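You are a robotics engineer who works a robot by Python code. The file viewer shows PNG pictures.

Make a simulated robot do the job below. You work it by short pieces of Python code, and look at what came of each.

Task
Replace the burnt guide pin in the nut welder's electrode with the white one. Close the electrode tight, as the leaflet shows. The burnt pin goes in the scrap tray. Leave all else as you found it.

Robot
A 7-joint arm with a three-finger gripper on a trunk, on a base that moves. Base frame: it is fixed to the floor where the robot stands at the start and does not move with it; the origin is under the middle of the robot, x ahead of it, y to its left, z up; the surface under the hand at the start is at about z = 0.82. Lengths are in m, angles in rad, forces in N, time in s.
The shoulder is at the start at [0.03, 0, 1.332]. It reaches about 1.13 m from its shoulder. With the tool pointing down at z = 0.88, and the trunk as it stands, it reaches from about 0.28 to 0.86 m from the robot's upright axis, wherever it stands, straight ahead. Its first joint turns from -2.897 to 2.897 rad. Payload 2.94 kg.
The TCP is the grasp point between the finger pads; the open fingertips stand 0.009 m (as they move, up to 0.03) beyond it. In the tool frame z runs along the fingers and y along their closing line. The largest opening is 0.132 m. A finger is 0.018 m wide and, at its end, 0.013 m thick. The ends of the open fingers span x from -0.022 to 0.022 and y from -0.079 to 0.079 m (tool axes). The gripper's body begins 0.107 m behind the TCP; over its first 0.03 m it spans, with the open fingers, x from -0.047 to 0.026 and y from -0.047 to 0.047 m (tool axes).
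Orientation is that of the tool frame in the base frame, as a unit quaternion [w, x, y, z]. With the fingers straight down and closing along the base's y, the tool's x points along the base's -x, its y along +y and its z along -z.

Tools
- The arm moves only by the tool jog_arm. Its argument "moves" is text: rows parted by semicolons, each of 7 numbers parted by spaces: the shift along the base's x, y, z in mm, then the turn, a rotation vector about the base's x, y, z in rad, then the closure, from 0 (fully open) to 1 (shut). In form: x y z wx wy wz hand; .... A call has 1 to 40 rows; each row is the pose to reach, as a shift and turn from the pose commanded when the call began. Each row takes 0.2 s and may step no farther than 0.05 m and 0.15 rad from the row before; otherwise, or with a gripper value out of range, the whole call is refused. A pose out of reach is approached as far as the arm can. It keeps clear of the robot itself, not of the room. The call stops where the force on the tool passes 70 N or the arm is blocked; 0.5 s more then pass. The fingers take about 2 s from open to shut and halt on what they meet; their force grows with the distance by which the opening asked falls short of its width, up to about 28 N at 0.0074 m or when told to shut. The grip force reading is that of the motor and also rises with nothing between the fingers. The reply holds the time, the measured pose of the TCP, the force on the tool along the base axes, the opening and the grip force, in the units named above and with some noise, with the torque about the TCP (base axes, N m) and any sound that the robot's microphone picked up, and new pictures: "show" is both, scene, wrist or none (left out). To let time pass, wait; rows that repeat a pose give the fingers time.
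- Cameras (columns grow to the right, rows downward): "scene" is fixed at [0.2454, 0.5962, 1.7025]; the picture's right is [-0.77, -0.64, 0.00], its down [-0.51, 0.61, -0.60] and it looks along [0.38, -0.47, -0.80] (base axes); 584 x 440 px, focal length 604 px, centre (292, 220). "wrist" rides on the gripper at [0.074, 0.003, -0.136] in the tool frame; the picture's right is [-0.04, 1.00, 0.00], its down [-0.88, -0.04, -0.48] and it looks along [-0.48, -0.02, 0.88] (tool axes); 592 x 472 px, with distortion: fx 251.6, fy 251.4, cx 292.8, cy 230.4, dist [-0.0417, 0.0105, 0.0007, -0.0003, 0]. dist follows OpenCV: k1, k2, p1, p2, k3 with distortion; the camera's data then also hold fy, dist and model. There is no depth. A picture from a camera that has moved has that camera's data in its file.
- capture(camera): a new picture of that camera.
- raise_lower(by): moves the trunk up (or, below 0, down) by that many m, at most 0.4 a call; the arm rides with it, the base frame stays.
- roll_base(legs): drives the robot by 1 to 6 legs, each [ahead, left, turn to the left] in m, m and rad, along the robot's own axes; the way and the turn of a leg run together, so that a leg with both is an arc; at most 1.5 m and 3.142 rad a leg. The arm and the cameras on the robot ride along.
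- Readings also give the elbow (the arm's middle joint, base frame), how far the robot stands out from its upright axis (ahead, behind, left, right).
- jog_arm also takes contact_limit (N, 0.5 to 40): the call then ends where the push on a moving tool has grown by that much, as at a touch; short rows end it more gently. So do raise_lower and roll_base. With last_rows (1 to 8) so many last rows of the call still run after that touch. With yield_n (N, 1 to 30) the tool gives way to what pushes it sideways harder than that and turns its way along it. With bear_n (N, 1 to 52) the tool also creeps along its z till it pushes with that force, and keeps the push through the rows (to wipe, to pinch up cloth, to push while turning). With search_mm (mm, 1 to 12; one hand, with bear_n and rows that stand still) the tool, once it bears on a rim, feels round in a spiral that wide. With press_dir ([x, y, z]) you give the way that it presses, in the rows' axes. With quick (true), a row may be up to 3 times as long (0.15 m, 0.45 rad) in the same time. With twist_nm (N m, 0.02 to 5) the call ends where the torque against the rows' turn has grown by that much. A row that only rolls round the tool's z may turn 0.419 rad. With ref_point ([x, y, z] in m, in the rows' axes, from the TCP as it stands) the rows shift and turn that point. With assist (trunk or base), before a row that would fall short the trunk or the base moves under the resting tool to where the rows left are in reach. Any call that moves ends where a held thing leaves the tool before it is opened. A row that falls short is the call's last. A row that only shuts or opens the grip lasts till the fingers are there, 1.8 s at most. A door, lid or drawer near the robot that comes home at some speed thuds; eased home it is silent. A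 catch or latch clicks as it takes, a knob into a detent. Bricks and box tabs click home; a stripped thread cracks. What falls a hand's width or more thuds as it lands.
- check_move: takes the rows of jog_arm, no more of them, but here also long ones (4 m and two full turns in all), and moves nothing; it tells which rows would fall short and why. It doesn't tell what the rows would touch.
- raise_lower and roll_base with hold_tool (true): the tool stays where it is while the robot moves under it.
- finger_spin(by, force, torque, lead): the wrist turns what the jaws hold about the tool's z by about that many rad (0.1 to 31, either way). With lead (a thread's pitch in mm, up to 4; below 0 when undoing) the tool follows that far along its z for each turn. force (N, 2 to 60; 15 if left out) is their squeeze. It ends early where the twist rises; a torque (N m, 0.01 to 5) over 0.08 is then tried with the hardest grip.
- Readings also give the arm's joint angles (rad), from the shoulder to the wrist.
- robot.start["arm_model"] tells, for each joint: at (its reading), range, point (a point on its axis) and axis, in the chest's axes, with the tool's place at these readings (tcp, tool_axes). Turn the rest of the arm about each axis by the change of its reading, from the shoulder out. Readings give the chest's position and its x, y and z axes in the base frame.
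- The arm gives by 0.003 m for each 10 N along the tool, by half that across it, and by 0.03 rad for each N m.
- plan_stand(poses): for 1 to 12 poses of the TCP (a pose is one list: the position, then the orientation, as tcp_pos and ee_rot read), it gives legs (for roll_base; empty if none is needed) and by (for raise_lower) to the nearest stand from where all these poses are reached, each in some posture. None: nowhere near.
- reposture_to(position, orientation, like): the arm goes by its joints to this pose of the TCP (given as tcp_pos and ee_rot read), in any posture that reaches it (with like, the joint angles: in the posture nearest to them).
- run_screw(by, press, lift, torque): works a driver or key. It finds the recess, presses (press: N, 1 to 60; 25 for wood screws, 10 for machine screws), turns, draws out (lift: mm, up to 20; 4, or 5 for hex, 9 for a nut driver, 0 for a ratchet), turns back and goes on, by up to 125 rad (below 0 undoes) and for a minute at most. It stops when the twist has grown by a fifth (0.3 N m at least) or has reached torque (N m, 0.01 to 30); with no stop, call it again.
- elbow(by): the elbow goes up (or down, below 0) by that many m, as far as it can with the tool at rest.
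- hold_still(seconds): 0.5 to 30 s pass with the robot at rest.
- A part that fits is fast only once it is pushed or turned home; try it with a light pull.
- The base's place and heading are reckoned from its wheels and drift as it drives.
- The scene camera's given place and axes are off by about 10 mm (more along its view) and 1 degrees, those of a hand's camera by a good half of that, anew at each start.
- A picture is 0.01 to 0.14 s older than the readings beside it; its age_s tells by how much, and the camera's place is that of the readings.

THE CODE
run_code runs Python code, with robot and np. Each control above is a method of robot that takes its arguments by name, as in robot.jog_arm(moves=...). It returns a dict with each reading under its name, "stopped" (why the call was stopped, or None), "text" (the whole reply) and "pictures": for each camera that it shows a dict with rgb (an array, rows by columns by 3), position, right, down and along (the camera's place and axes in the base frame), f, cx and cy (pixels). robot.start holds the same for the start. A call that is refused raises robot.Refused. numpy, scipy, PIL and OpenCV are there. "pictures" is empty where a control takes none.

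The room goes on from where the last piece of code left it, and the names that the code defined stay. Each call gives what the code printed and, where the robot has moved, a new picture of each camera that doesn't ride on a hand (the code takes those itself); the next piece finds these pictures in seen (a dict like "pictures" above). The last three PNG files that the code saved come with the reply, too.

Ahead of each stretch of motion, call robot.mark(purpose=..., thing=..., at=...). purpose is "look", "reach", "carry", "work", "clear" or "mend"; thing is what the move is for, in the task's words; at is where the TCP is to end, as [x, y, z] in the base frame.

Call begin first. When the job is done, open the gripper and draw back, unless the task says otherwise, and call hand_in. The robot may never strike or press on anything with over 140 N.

Request:
begin()

```text
The code runs in /workdir/runs/start0.
time_s: 0.0
tcp_pos: [0.4116, -0.3381, 1.1201]
ee_rot: [0.0, 0.0, 1.0, 0.001]
contact_force: [-0.5, 0.4, 0.5]
moment: [0.01, 0.06, 0.01]
grip_width: 0.1324
finger_force: 0.1
joint angles: [0.728, 0.171, 0.562, 1.745, 0.002, 0.661, -0.73]
elbow: [0.1909, -0.1463, 1.6908]
trunk travel left (down, up): [-0.396, 0.144]
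robot x, y, heading: [0.0029, -0.0022, -0.001]
stands out: [0.479, 0.27, 0.287, 0.427]
chest position: [0.0051, -0.0025, 1.3299]
chest axes: [[1.0, 0.0, -0.0034], [0.0, 1.0, 0.0016], [0.0034, -0.0016, 1.0]]
at 0 s; pictures: scene
```

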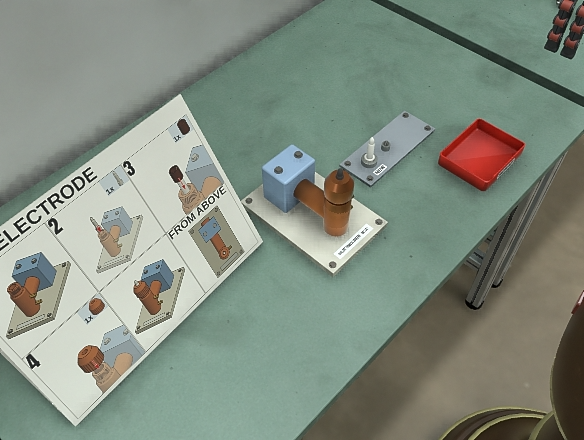

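```python
from PIL import Image
import cv2, json
print(robot.start.keys())
print(robot.start['text'])
print(robot.start['arm_model'])
s=robot.capture(camera='scene'); w=robot.capture(camera='wrist')
print(s['text']); print(w['text'])
S=s['pictures']['scene']; W=w['pictures']['wrist']
print({k:v for k,v in S.items() if k!='rgb'}); print({k:v for k,v in W.items() if k!='rgb'})
def crop(p,box,k,name):
    im=Image.fromarray(p['rgb'] if isinstance(p,dict) else p).crop(box); im=im.resize((int(im.width*k),int(im.height*k)),Image.BICUBIC); im.save(name)
crop(S,(0,80,280,440),4,'a.png'); crop(S,(230,90,540,290),4,'b.png'); crop(W,(0,0,592,472),2,'c.png')
```

```text
dict_keys(['stopped', 'text', 'time_s', 'tcp_pos', 'ee_rot', 'contact_force', 'moment', 'grip_width', 'finger_force', 'joint angles', 'elbow', 'trunk travel left (down, up)', 'robot x, y, heading', 'stands out', 'chest position', 'chest axes', 'pictures', 'arm_model'])
time_s: 0.0
tcp_pos: [0.4116, -0.3381, 1.1201]
ee_rot: [0.0, 0.0, 1.0, 0.001]
contact_force: [-0.5, 0.4, 0.5]
moment: [0.01, 0.06, 0.01]
grip_width: 0.1324
finger_force: 0.1
joint angles: [0.728, 0.171, 0.562, 1.745, 0.002, 0.661, -0.73]
elbow: [0.1909, -0.1463, 1.6908]
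trunk travel left (down, up): [-0.396, 0.144]
robot x, y, heading: [0.0029, -0.0022, -0.001]
stands out: [0.479, 0.27, 0.287, 0.427]
chest position: [0.0051, -0.0025, 1.3299]
chest axes: [[1.0, 0.0, -0.0034], [0.0, 1.0, 0.0016], [0.0034, -0.0016, 1.0]]
{'at': [0.72833, 0.17122, 0.56252, 1.74481, 0.00175, 0.66078, -0.72972], 'range': [[-2.86234, 2.86234], [-1.46608, 2.05949], [-0.45379, 1.65806], [0.03491, 2.56563], [-2.86234, 2.86234], [-2.00713, 2.00713], [-3.00197, 3.00197]], 'point': [[0.0261, 0.0018, -0.1768], [0.0255, 0.0021, 0.0012], [0.0532, -0.023, 0.2216], [0.1876, -0.143, 0.3605], [0.273, -0.219, 0.2823], [0.4026, -0.3343, 0.0617], [0.403, -0.3344, -0.0083]], 'axis': [[0.0034, -0.0016, -1.0], [0.6656, 0.7463, 0.0011], [0.6656, 0.7463, 0.0011], [0.6656, 0.7463, 0.0011], [0.4619, -0.4108, -0.7861], [0.6666, 0.7454, 0.0022], [0.0057, -0.0021, -1.0]], 'slides': [False, False, False, False, False, False, False], 'tcp': [0.4041, -0.3349, -0.2063], 'tool_axes': [[-1.0, 0.0, -0.0057], [0.0, 1.0, -0.0021], [0.0057, -0.0021, -1.0]]}
taken
taken
{'position': array([0.2454, 0.5962, 1.7025]), 'right': array([-0.7719, -0.6357,  0.    ]), 'down': array([-0.5062,  0.6146, -0.605 ]), 'along': array([ 0.3846, -0.467 , -0.7962]), 'f': 604.4, 'cx': 292.0, 'cy': 220.0, 'age_s': 0.096}
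{'position': array([ 0.338 , -0.3346,  1.2546]), 'right': array([4.330e-02, 9.991e-01, 6.000e-04]), 'down': array([ 0.8789, -0.0384,  0.4755]), 'along': array([ 0.4751, -0.0201, -0.8796]), 'f': 251.6, 'cx': 292.8, 'cy': 230.4, 'fy': 251.4, 'dist': array([-0.0417,  0.0105,  0.0007, -0.0003,  0.    ]), 'model': 'radial', 'age_s': 0.039}
at 0 s; pictures: a.png, b.png, c.png
```

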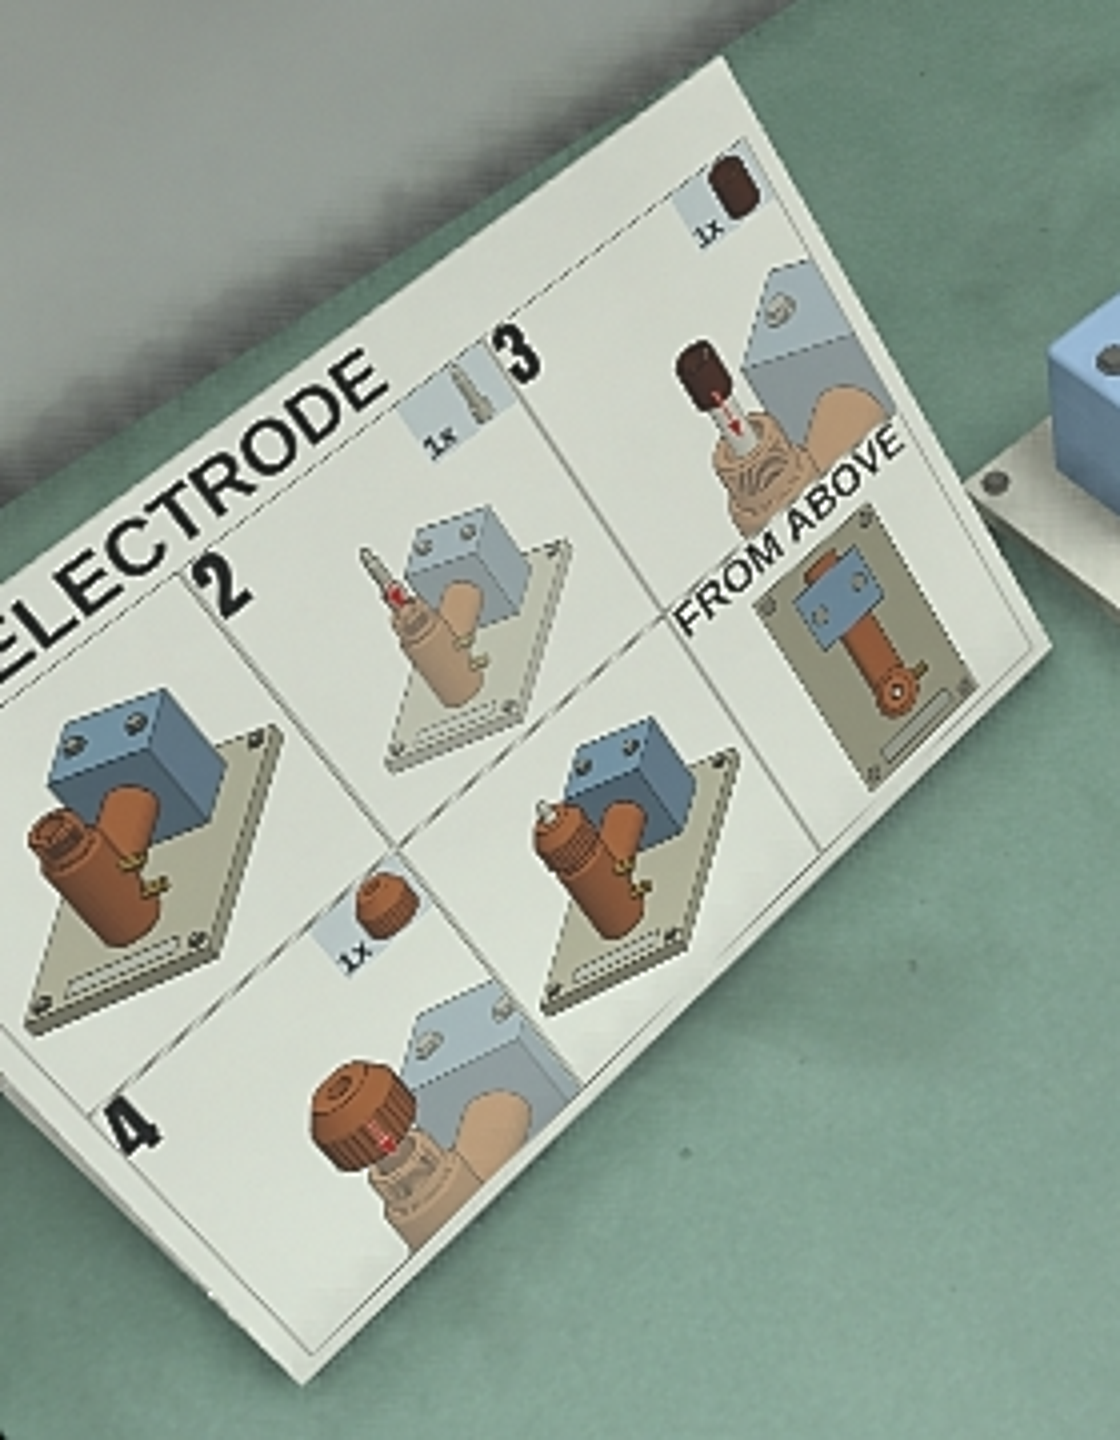

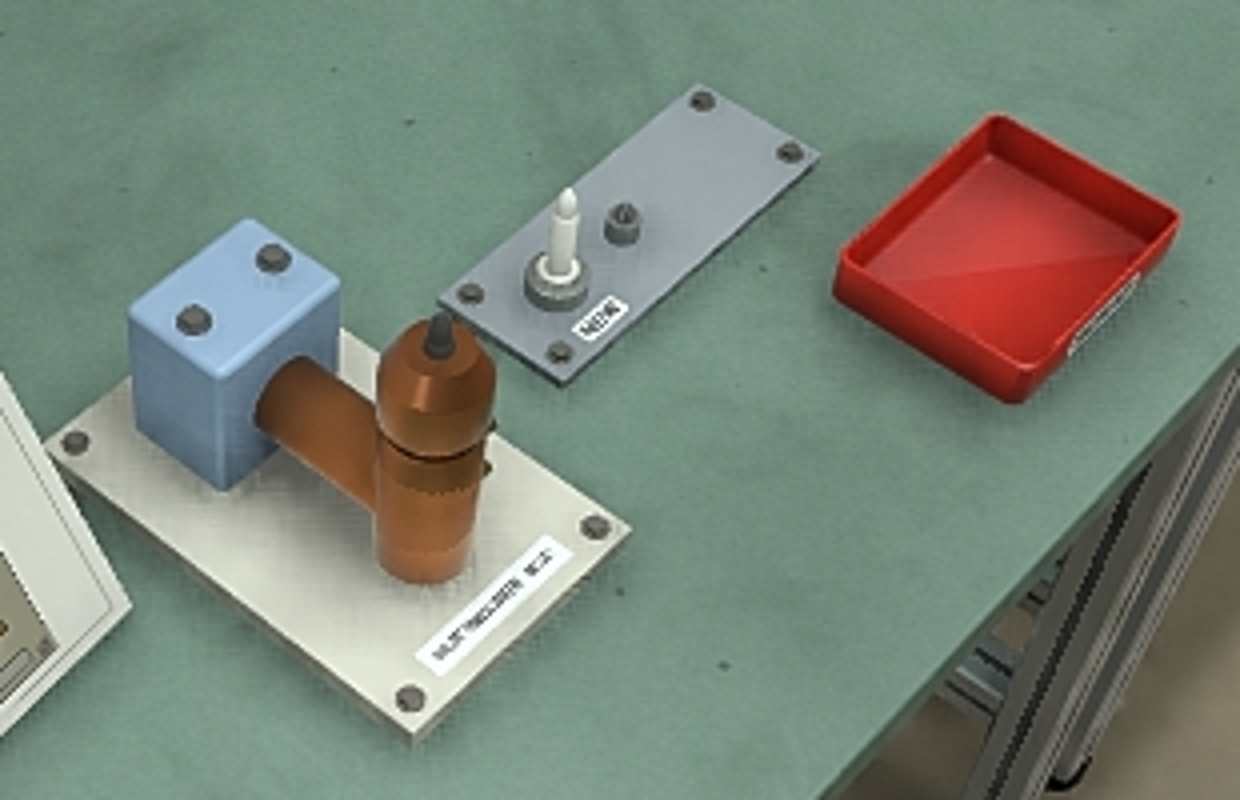

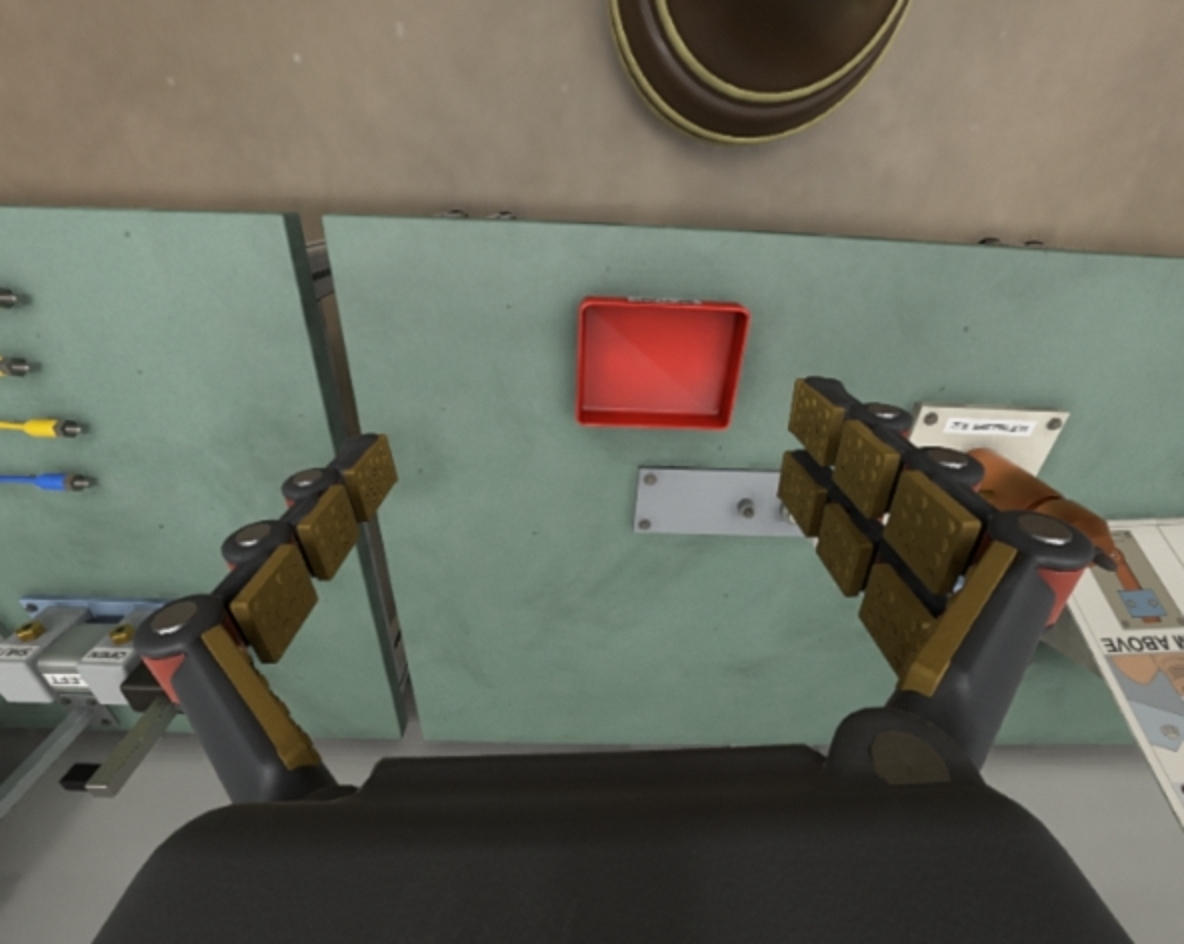

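```python
def avg(cam,n=8):
    ps=[robot.capture(camera=cam)['pictures'][cam] for _ in range(n)]
    p=dict(ps[-1]); p['rgb']=np.clip(np.mean([q['rgb'].astype(float) for q in ps],0)+.5,0,255).astype(np.uint8)
    for k in('position','right','down','along'): p[k]=np.mean([q[k] for q in ps],0)
    return p
def ray(p,u,v):
    if 'dist' in p:
        K=np.array([[p['f'],0,p['cx']],[0,p['fy'],p['cy']],[0,0,1]])
        x,y=cv2.undistortPoints(np.array([[[u,v]]],float),K,np.array(p['dist']))[0,0]
    else: x=(u-p['cx'])/p['f']; y=(v-p['cy'])/p['f']
    d=x*p['right']+y*p['down']+p['along']; return np.array(p['position']),d/np.linalg.norm(d)
def onz(p,u,v,z):
    o,d=ray(p,u,v); return o+d*(z-o[2])/d[2]
def proj(p,P):
    P=np.atleast_2d(P)-p['position']; c=np.stack([P@p['right'],P@p['down'],P@p['along']],1)
    x=c[:,0]/c[:,2]; y=c[:,1]/c[:,2]
    if 'dist' in p:
        k1,k2,p1,p2,k3=p['dist']; r2=x*x+y*y; g=1+k1*r2+k2*r2*r2
        x,y=x*g+2*p1*x*y+p2*(r2+2*x*x), y*g+p1*(r2+2*y*y)+2*p2*x*y
        return np.stack([x*p['f']+p['cx'],y*p['fy']+p['cy']],1)
    return np.stack([x*p['f']+p['cx'],y*p['f']+p['cy']],1)
def tri(*obs):
    A=np.zeros((3,3));b=np.zeros(3);R=[]
    for p,u,v in obs:
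        o,d=ray(p,u,v);M=np.eye(3)-np.outer(d,d);A+=M;b+=M@o;R.append((o,M))
    X=np.linalg.solve(A,b);return X,[float(np.linalg.norm(M@(X-o))) for o,M in R]
np.set_printoptions(precision=4,suppress=True)
S0=avg('scene',16); W0=avg('wrist',12)
crop(S0,(300,120,410,250),9,'a.png'); crop(W0,(280,130,592,330),4,'b.png'); crop(S0,(130,100,240,230),9,'c.png')
print('peg top',tri((S0,230+624/4,90+210/4),(W0,748/2,511/2)))
print('holder screw',tri((S0,230+702/4,90+100/4),(W0,644/2,524/2)))
print('holder screw',tri((S0,230+790/4,90+152/4),(W0,650/2,479/2)))
print('plate screw',tri((S0,230+595/4,90+526/4),(W0,931/2,418/2)))
print('plate screw',tri((S0,230+410/4,90+697/4),(W0,1053/2,424/2)))
print('pin tip',tri((S0,230+441/4,90+314/4),(W0,1114/2,565/2)))
```

```text
peg top (array([ 0.6386, -0.1817,  0.8313]), [0.005725782923088092, 0.005725782923087888])
holder screw (array([ 0.6588, -0.2867,  0.8183]), [0.005293999975837109, 0.005293999975837189])
holder screw (array([ 0.6017, -0.2814,  0.8205]), [0.004937704410022277, 0.004937704410022035])
plate screw (array([ 0.5419, -0.0153,  0.8247]), [0.003280451967780696, 0.0032804519677806605])
plate screw (array([0.5529, 0.1102, 0.8222]), [0.0022088171301821178, 0.0022088171301823945])
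pin tip (array([0.5963, 0.0445, 0.9785]), [0.00456645399879128, 0.0045664539987914764])
at 0 s; pictures: a.png, b.png, c.png
```

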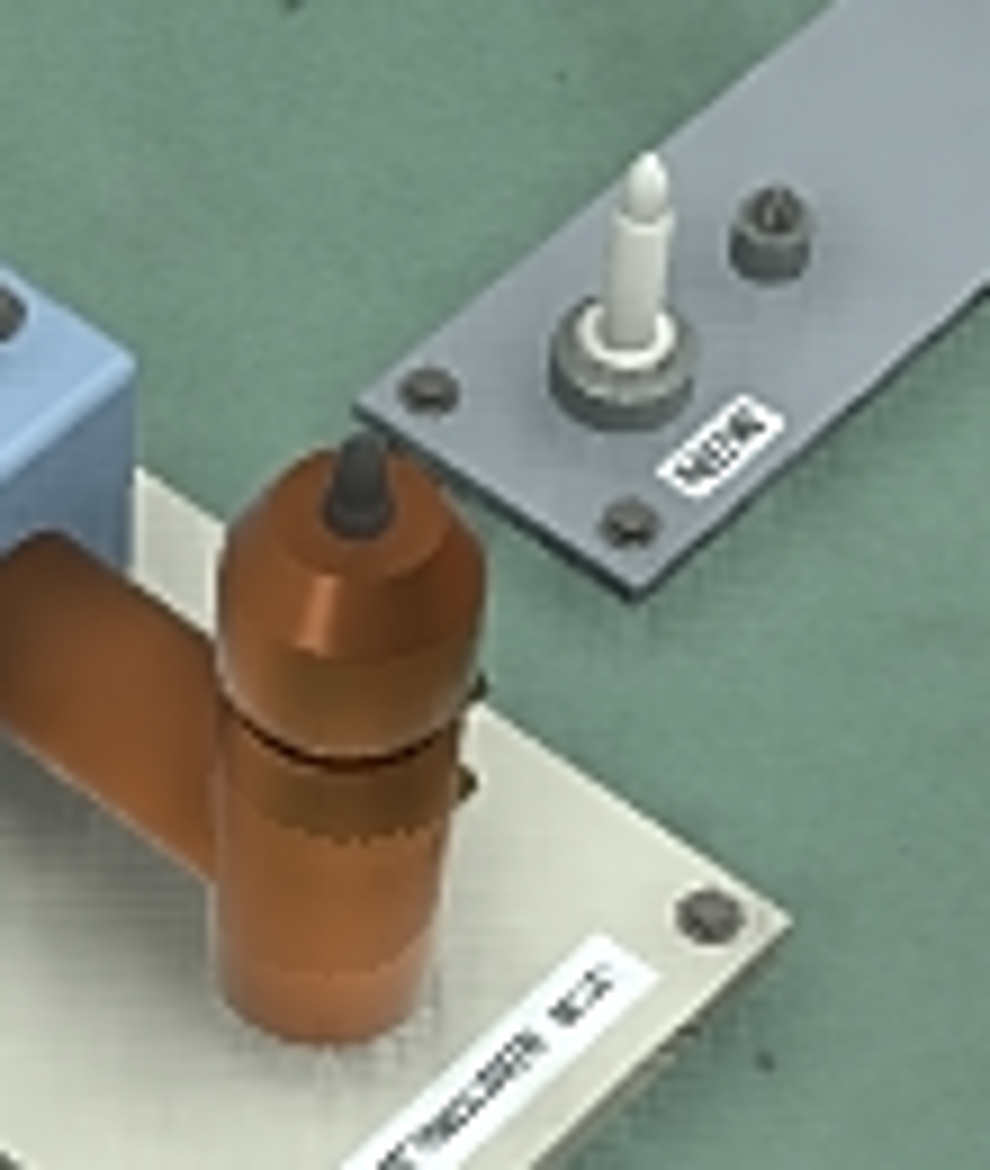

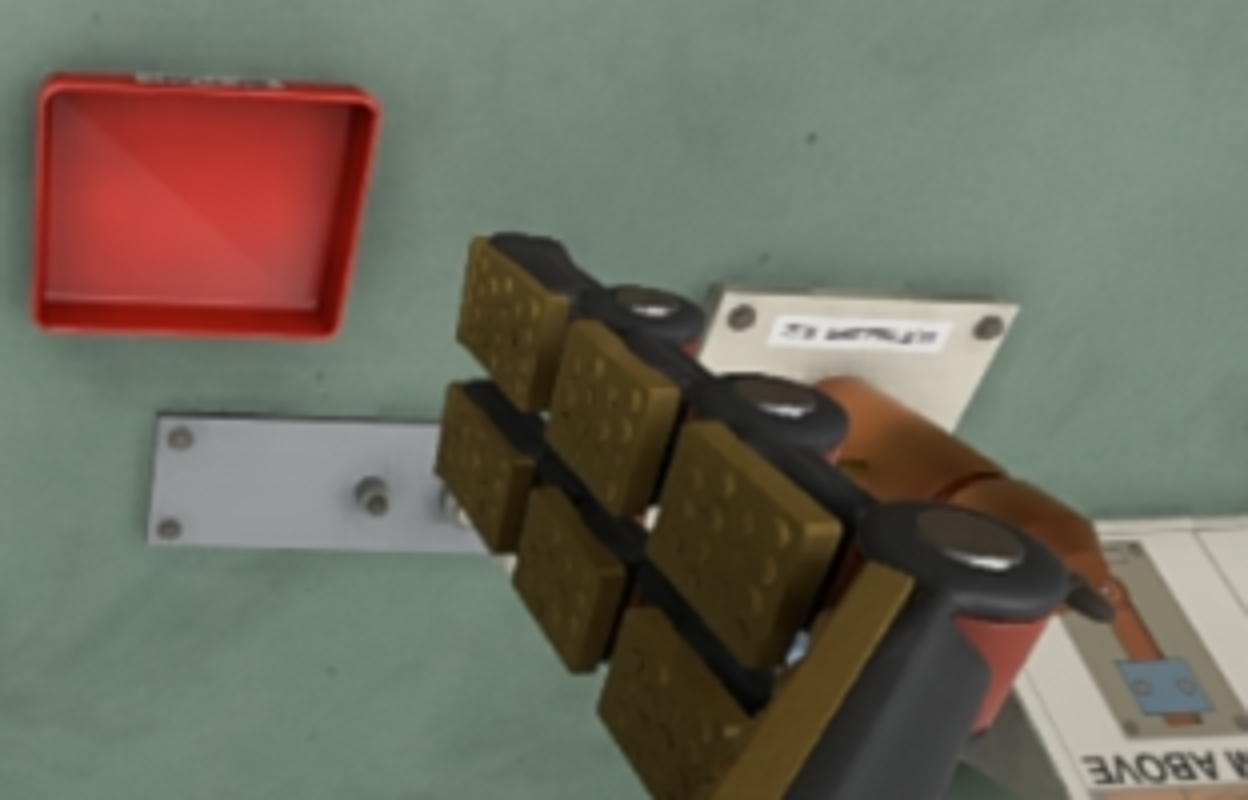

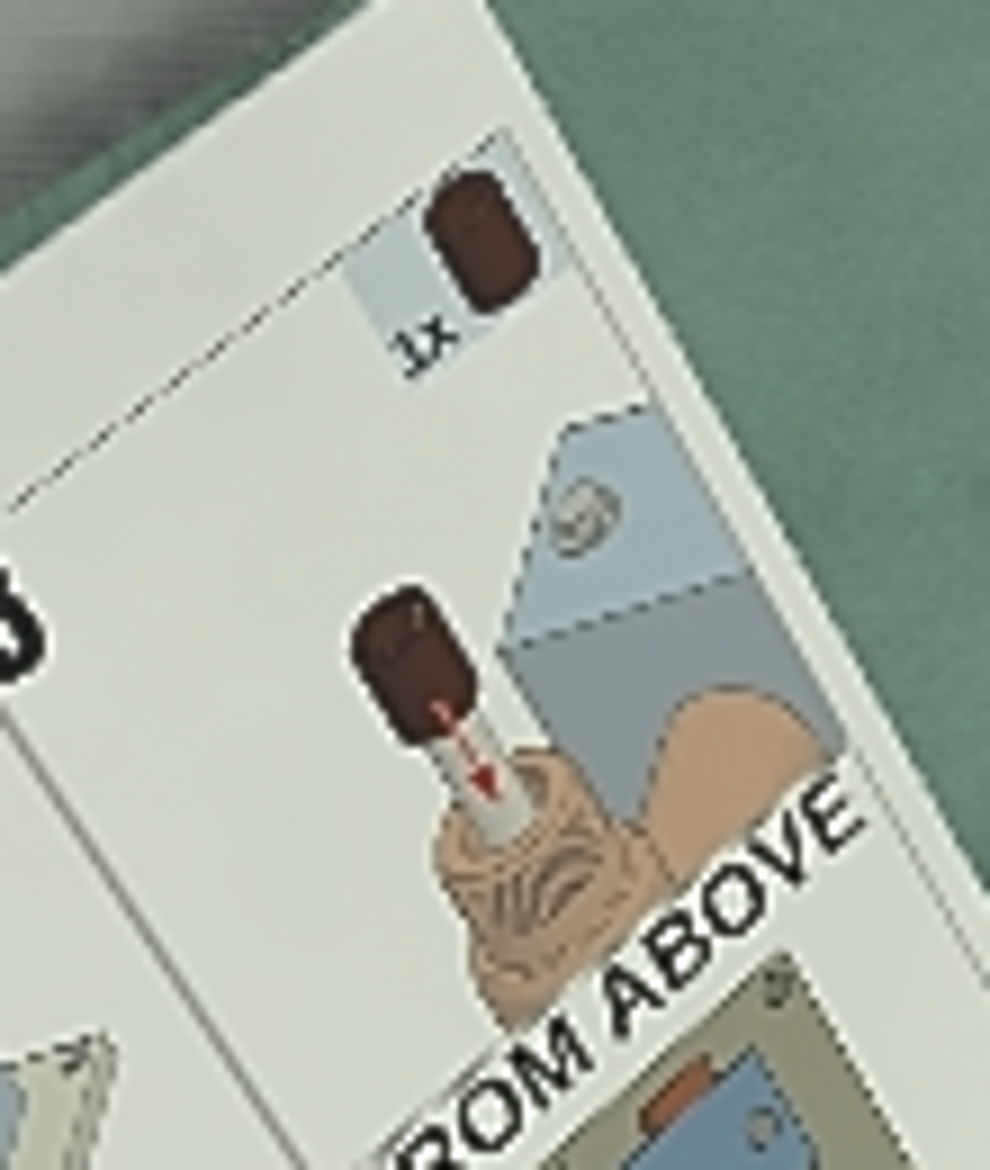

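```python
from scipy.spatial.transform import Rotation as Rot
def Rq(q): return Rot.from_quat([q[1],q[2],q[3],q[0]])
R0=Rq([0,0,1,0])
cmd={'p':np.array(robot.start['tcp_pos'],float),'R':Rq(robot.start['ee_rot']),'g':0.0}
def Ryaw(a): return Rot.from_rotvec([0,0,a])*R0
def fmt(rows): return '; '.join(' '.join(f'{x:.4f}' for x in r) for r in rows)
def brief(r):
    R=Rq(r['ee_rot'])
    print('t',r['time_s'],'stop',r['stopped'],'p',r['tcp_pos'],'rv',(R*R0.inv()).as_rotvec(),'F',r['contact_force'],'M',r['moment'],'w',r['grip_width'],'ff',r['finger_force'],'j7',r['joint angles'][6])
    for l in r['text'].split('\n'):
        if l.split(':')[0] not in('time_s','tcp_pos','ee_rot','contact_force','moment','grip_width','finger_force','joint angles','elbow','trunk travel left (down, up)','robot x, y, heading','stands out','chest position','chest axes'): print('   ',l)
def plan(pts,R=None,g=None,step=0.035,rstep=0.12,blend=0.03,nmin=1,gspan=(0,1),ease=True):
    P=[cmd['p']]+[np.array(p,float) for p in pts]
    D=[P[0]]
    for i in range(1,len(P)-1):
        a=P[i-1]-P[i];b=P[i+1]-P[i];la=np.linalg.norm(a);lb=np.linalg.norm(b)
        A=P[i]+a/la*min(blend,la/2);B=P[i]+b/lb*min(blend,lb/2)
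        for t in np.linspace(0,1,12): D.append((1-t)**2*A+2*t*(1-t)*P[i]+t*t*B)
    D.append(P[-1]);D=np.array(D);s=np.r_[0,np.cumsum(np.linalg.norm(np.diff(D,axis=0),axis=1)+1e-9)]
    R=cmd['R'] if R is None else R; g=cmd['g'] if g is None else g
    rv=(R*cmd['R'].inv()).as_rotvec(); k=1.3 if ease else 1
    n=int(max(nmin,np.ceil(k*s[-1]/step),np.ceil(k*np.linalg.norm(rv)/rstep)))
    rows=[]
    for i in range(1,n+1):
        t=i/n; u=0.4*t+0.6*(3*t*t-2*t**3) if ease else t
        p=np.array([np.interp(u*s[-1],s,D[:,j]) for j in range(3)])
        gg=cmd['g']+(g-cmd['g'])*np.clip((u-gspan[0])/(gspan[1]-gspan[0]),0,1)
        rows.append([*((p-cmd['p'])*1000),*(rv*u),gg])
    return rows,P[-1],R,g
def go(pts,R=None,g=None,kw={},**k):
    global last
    rows,p,R,g=plan(pts,R,g,**k)
    r=robot.jog_arm(moves=fmt(rows),**kw); last=r
    if r['stopped'] or any(x in kw for x in('bear_n','yield_n')): cmd.update(p=np.array(r['tcp_pos'],float),g=g,R=R)
    else: cmd.update(p=p,R=R,g=g)
    brief(r); return r
shots={}
def shot(name,n=6):
    p=avg('wrist',n); p['tcp']=np.array(last['tcp_pos']); p['R']=Rq(last['ee_rot']); p['w']=last['grip_width']; shots[name]=p; return p
W0['tcp']=np.array(robot.start['tcp_pos']);W0['R']=Rq(robot.start['ee_rot']);shots['0']=W0
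robot.mark(purpose='reach',thing='electrode cap',at=[0.596,0.045,0.96])
go([[0.49,-0.17,1.10]],R=R0,g=0.0); A=shot('A')
go([[0.57,0.0,1.075]],g=0.1); B=shot('B')
crop(A,(0,0,592,472),2,'a.png');crop(B,(0,0,592,472),2,'b.png')
```

```text
t 2.5 stop None p [0.4892, -0.1687, 1.1022] rv [0.002 0.    0.   ] F [-0.3, -0.6, 1.5] M [0.03, 0.04, 0.01] w 0.1324 ff 0.2 j7 -0.358
    joints allow a turn about the tool's z of: [3.316, -2.618]
t 5.3 stop None p [0.5691, 0.0005, 1.0764] rv [-0.006 -0.002 -0.002] F [-0.5, -0.4, -0.6] M [-0.01, 0.0, -0.04] w 0.1198 ff 0.1 j7 0.005
    joints allow a turn about the tool's z of: [2.967, -2.967]
at 5 s; pictures: scene, a.png, b.png
```

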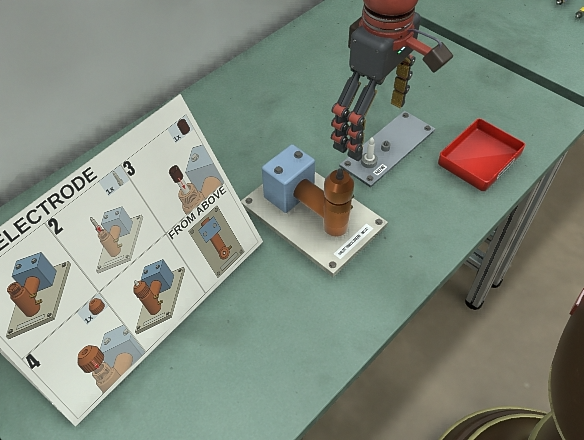

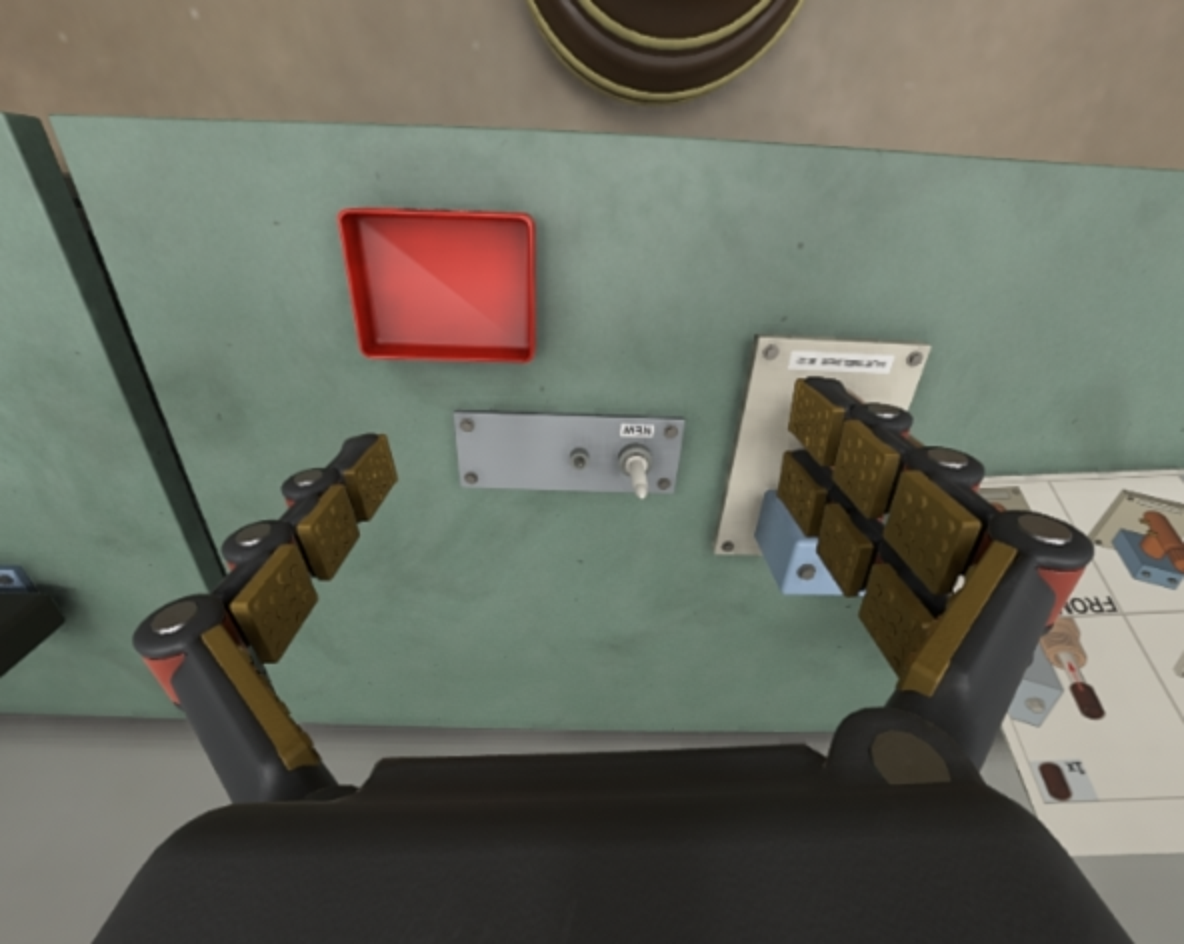

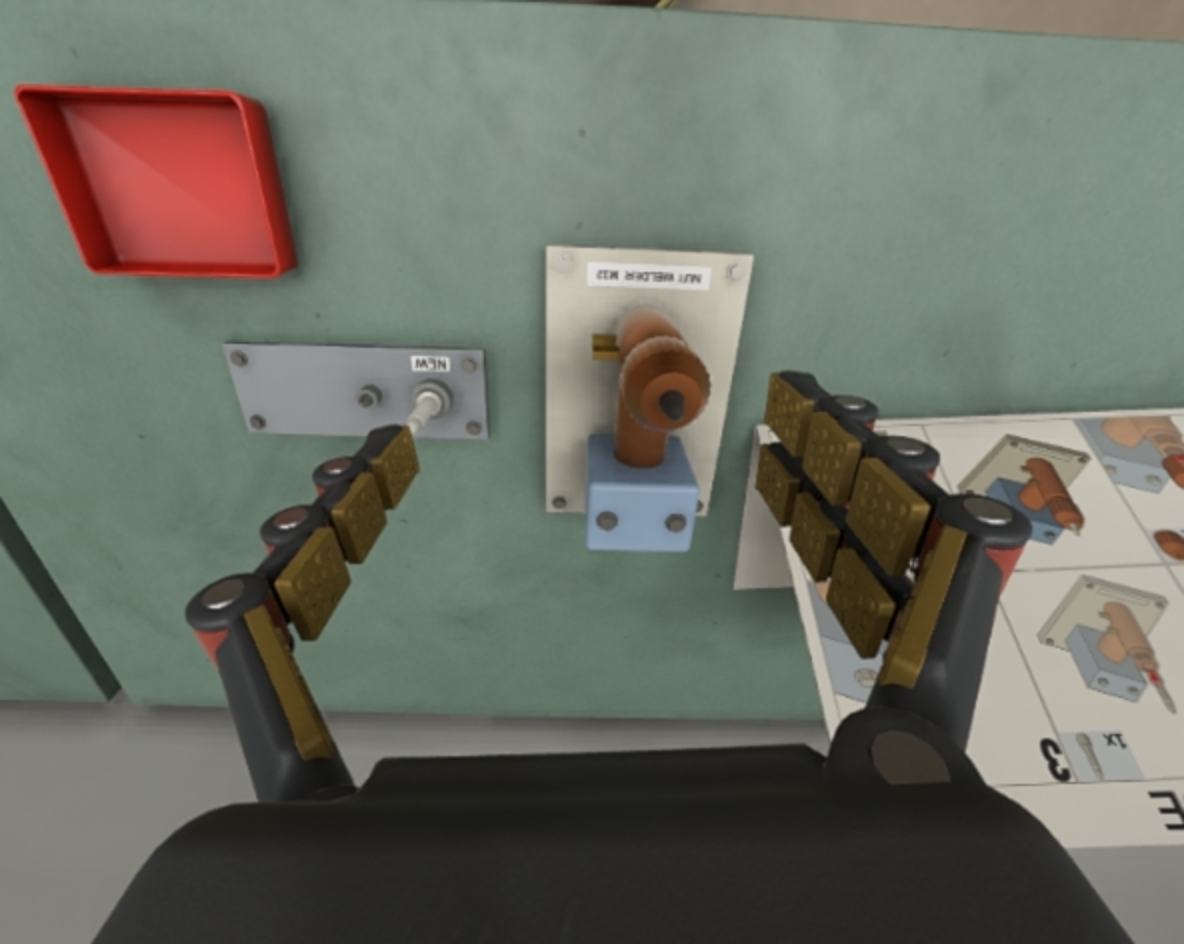

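```python
from scipy.optimize import least_squares
def blob(p,u,v,r=4.0):
    im=p['rgb'].astype(np.float32);k=8;n=int((r+3)*k)
    for _ in range(4):
        xs=u+np.arange(-n,n+1)/k;ys=v+np.arange(-n,n+1)/k;X,Y=np.meshgrid(xs,ys)
        c=cv2.remap(im,X.astype(np.float32),Y.astype(np.float32),cv2.INTER_CUBIC);d=np.hypot(X-u,Y-v)
        bg=np.median(c[(d>r+.3)&(d<r+1.5)],0);e=np.linalg.norm(c-bg,axis=2)*(d<r+1)
        t=np.percentile(e[d<r*.8],70);w=np.clip((e-.3*t)/(.3*t),0,1)
        u,v=(w*X).sum()/w.sum(),(w*Y).sum()/w.sum()
    return u,v
obs={}
def add(name,d,k=2,o=(0,0),refine=True):
    p=shots[name]
    for f,t in d.items():
        u,v=o[0]+t[0]/k-.5,o[1]+t[1]/k-.5
        if len(t)>2 and refine: u,v=blob(p,u,v,t[2])
        obs[(name,f)]=(u,v)
shots['S']=S0
add('0',dict(H1=(650,479,3.2),H2=(644,524,3),P1=(931,418,3.5),P2=(1053,424,3.7),T1=(966,328,1.5),T2=(720,448,1.3)))
add('A',dict(H1=(467,425,3.4),H2=(471,478,3.2),H3=(671,431,3.4),H4=(664,483,3.2),P1=(770,352,3.7),P2=(914,358,3.9),P3=(727,546,3.1),B1=(806,572,4.5),T1=(800,245,1.6),T2=(542,389,1.3)))
add('B',dict(H1=(238,358,4),H2=(258,422,3.8),H3=(469,365,3.8),H4=(474,428,3.6),P3=(559,502,3.4),B1=(607,521,5.2),B2=(676,523,5.2),T1=(582,132,1.7),T2=(318,315,1.4)))
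add('S',dict(H1=(790,152,3.2),H2=(702,100,3.2),H3=(560,353,3.3),H4=(470,293,3.3),P1=(595,526,3.6),P2=(410,697,3.8),P4=(76,441,3.5),B1=(273,258,4.4),B2=(194,320,4.5),T1=(724,665,1.5),T2=(763,268,1.2)),4,(230,90))
def sheet(keys,name='a.png',h=9,k=8):
    T=[]
    for key in keys:
        u,v=obs[key];n=h*k;X,Y=np.meshgrid(u+np.arange(-n,n+1)/k,v+np.arange(-n,n+1)/k)
        c=cv2.remap(shots[key[0]]['rgb'],X.astype(np.float32),Y.astype(np.float32),cv2.INTER_CUBIC)
        cv2.drawMarker(c,(n,n),(255,0,0),0,12);cv2.circle(c,(n,n),32,(255,255,0));cv2.putText(c,' '.join(key),(2,14),0,.5,(255,0,255));T.append(c)
    while len(T)%8:T.append(T[0]*0)
    Image.fromarray(np.vstack([np.hstack(T[i:i+8]) for i in range(0,len(T),8)])).save(name)
sheet(list(obs))
for n in '0AB':
    p=shots[n];C=np.stack([p['right'],p['down'],p['along']],1);print(p['R'].inv().apply(p['position']-p['tcp']),(p['R'].inv().as_matrix()@C).T.ravel())
crop(B,(280,140,370,230),11,'b.png')
```

```text
[ 0.0736  0.0038 -0.1345] [-0.0433  0.9991  0.0014 -0.8789 -0.0374 -0.4756 -0.4751 -0.0219  0.8796]
[ 0.0753  0.0041 -0.1365] [-0.0433  0.9991  0.0008 -0.8793 -0.0378 -0.4748 -0.4743 -0.0213  0.8802]
[ 0.0736  0.0038 -0.1377] [-0.0456  0.9989 -0.0024 -0.8801 -0.0413 -0.4729 -0.4725 -0.0195  0.8811]
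at 5 s; pictures: a.png, b.png
```

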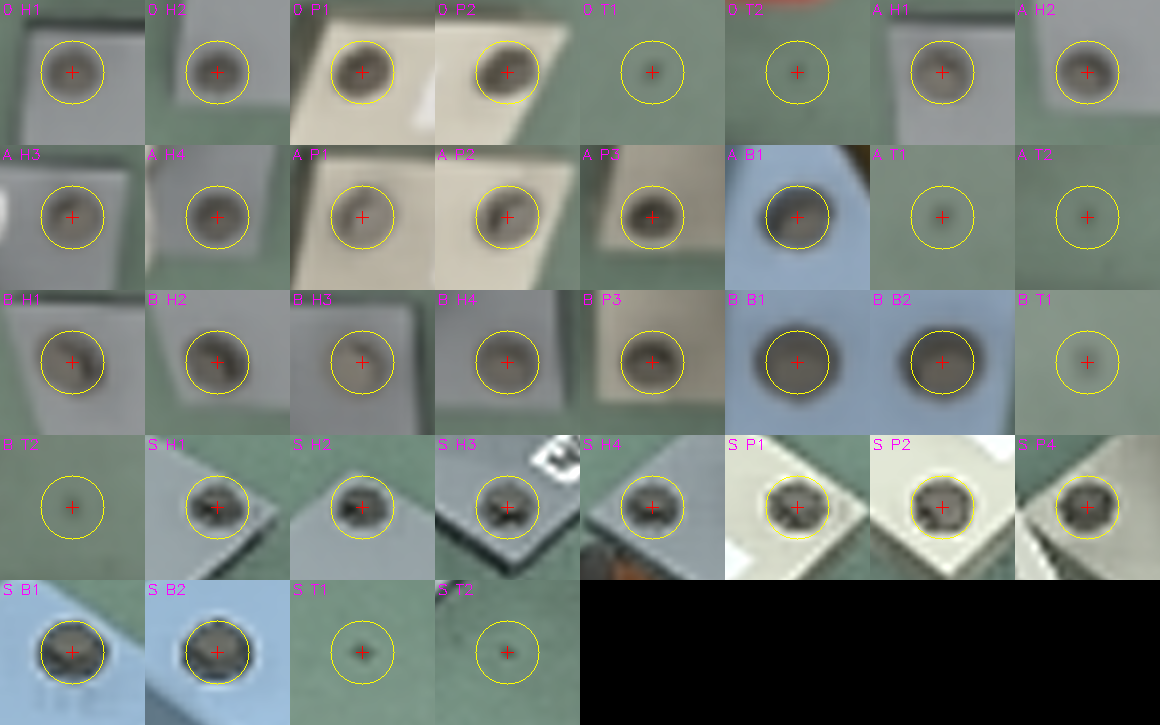

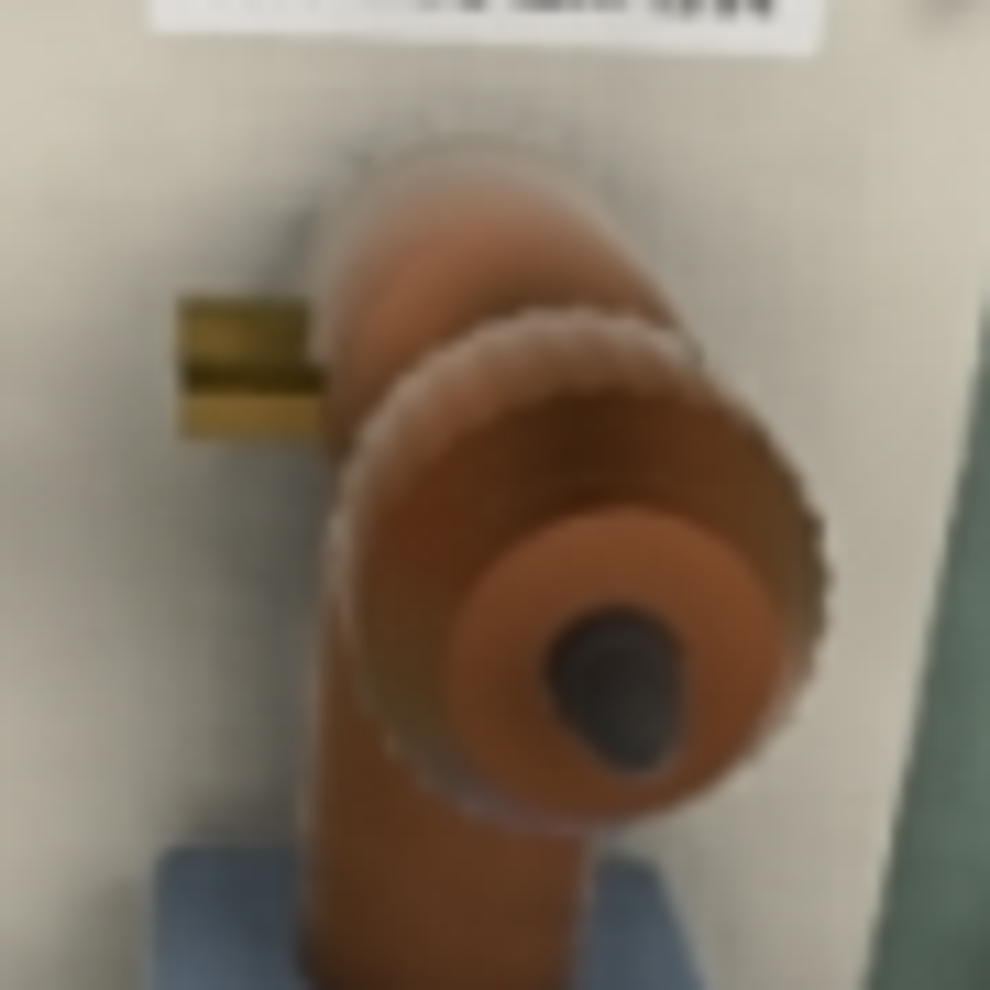

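```python
for i in range(3):
    c=robot.capture(camera='wrist');print(list(c.keys()),c['pictures']['wrist']['position'],c['pictures']['wrist']['along'])
def cropg(p,box,k,name,gam=0.7):
    crop((255*(p['rgb']/255.)**gam).astype(np.uint8),box,k,name)
cropg(B,(120,200,220,330),9,'a.png');cropg(B,(365,175,475,335),8,'b.png')
SB=avg('scene',10);cropg(SB,(315,30,455,170),8,'c.png')
```

```text
['stopped', 'text', 'taken', 'pictures'] [0.4952 0.0053 1.2139] [ 0.4742 -0.0257 -0.88  ]
['stopped', 'text', 'taken', 'pictures'] [0.4952 0.0053 1.2139] [ 0.4742 -0.0257 -0.88  ]
['stopped', 'text', 'taken', 'pictures'] [0.4952 0.0053 1.2139] [ 0.4742 -0.0257 -0.88  ]
at 5 s; pictures: a.png, b.png, c.png
```

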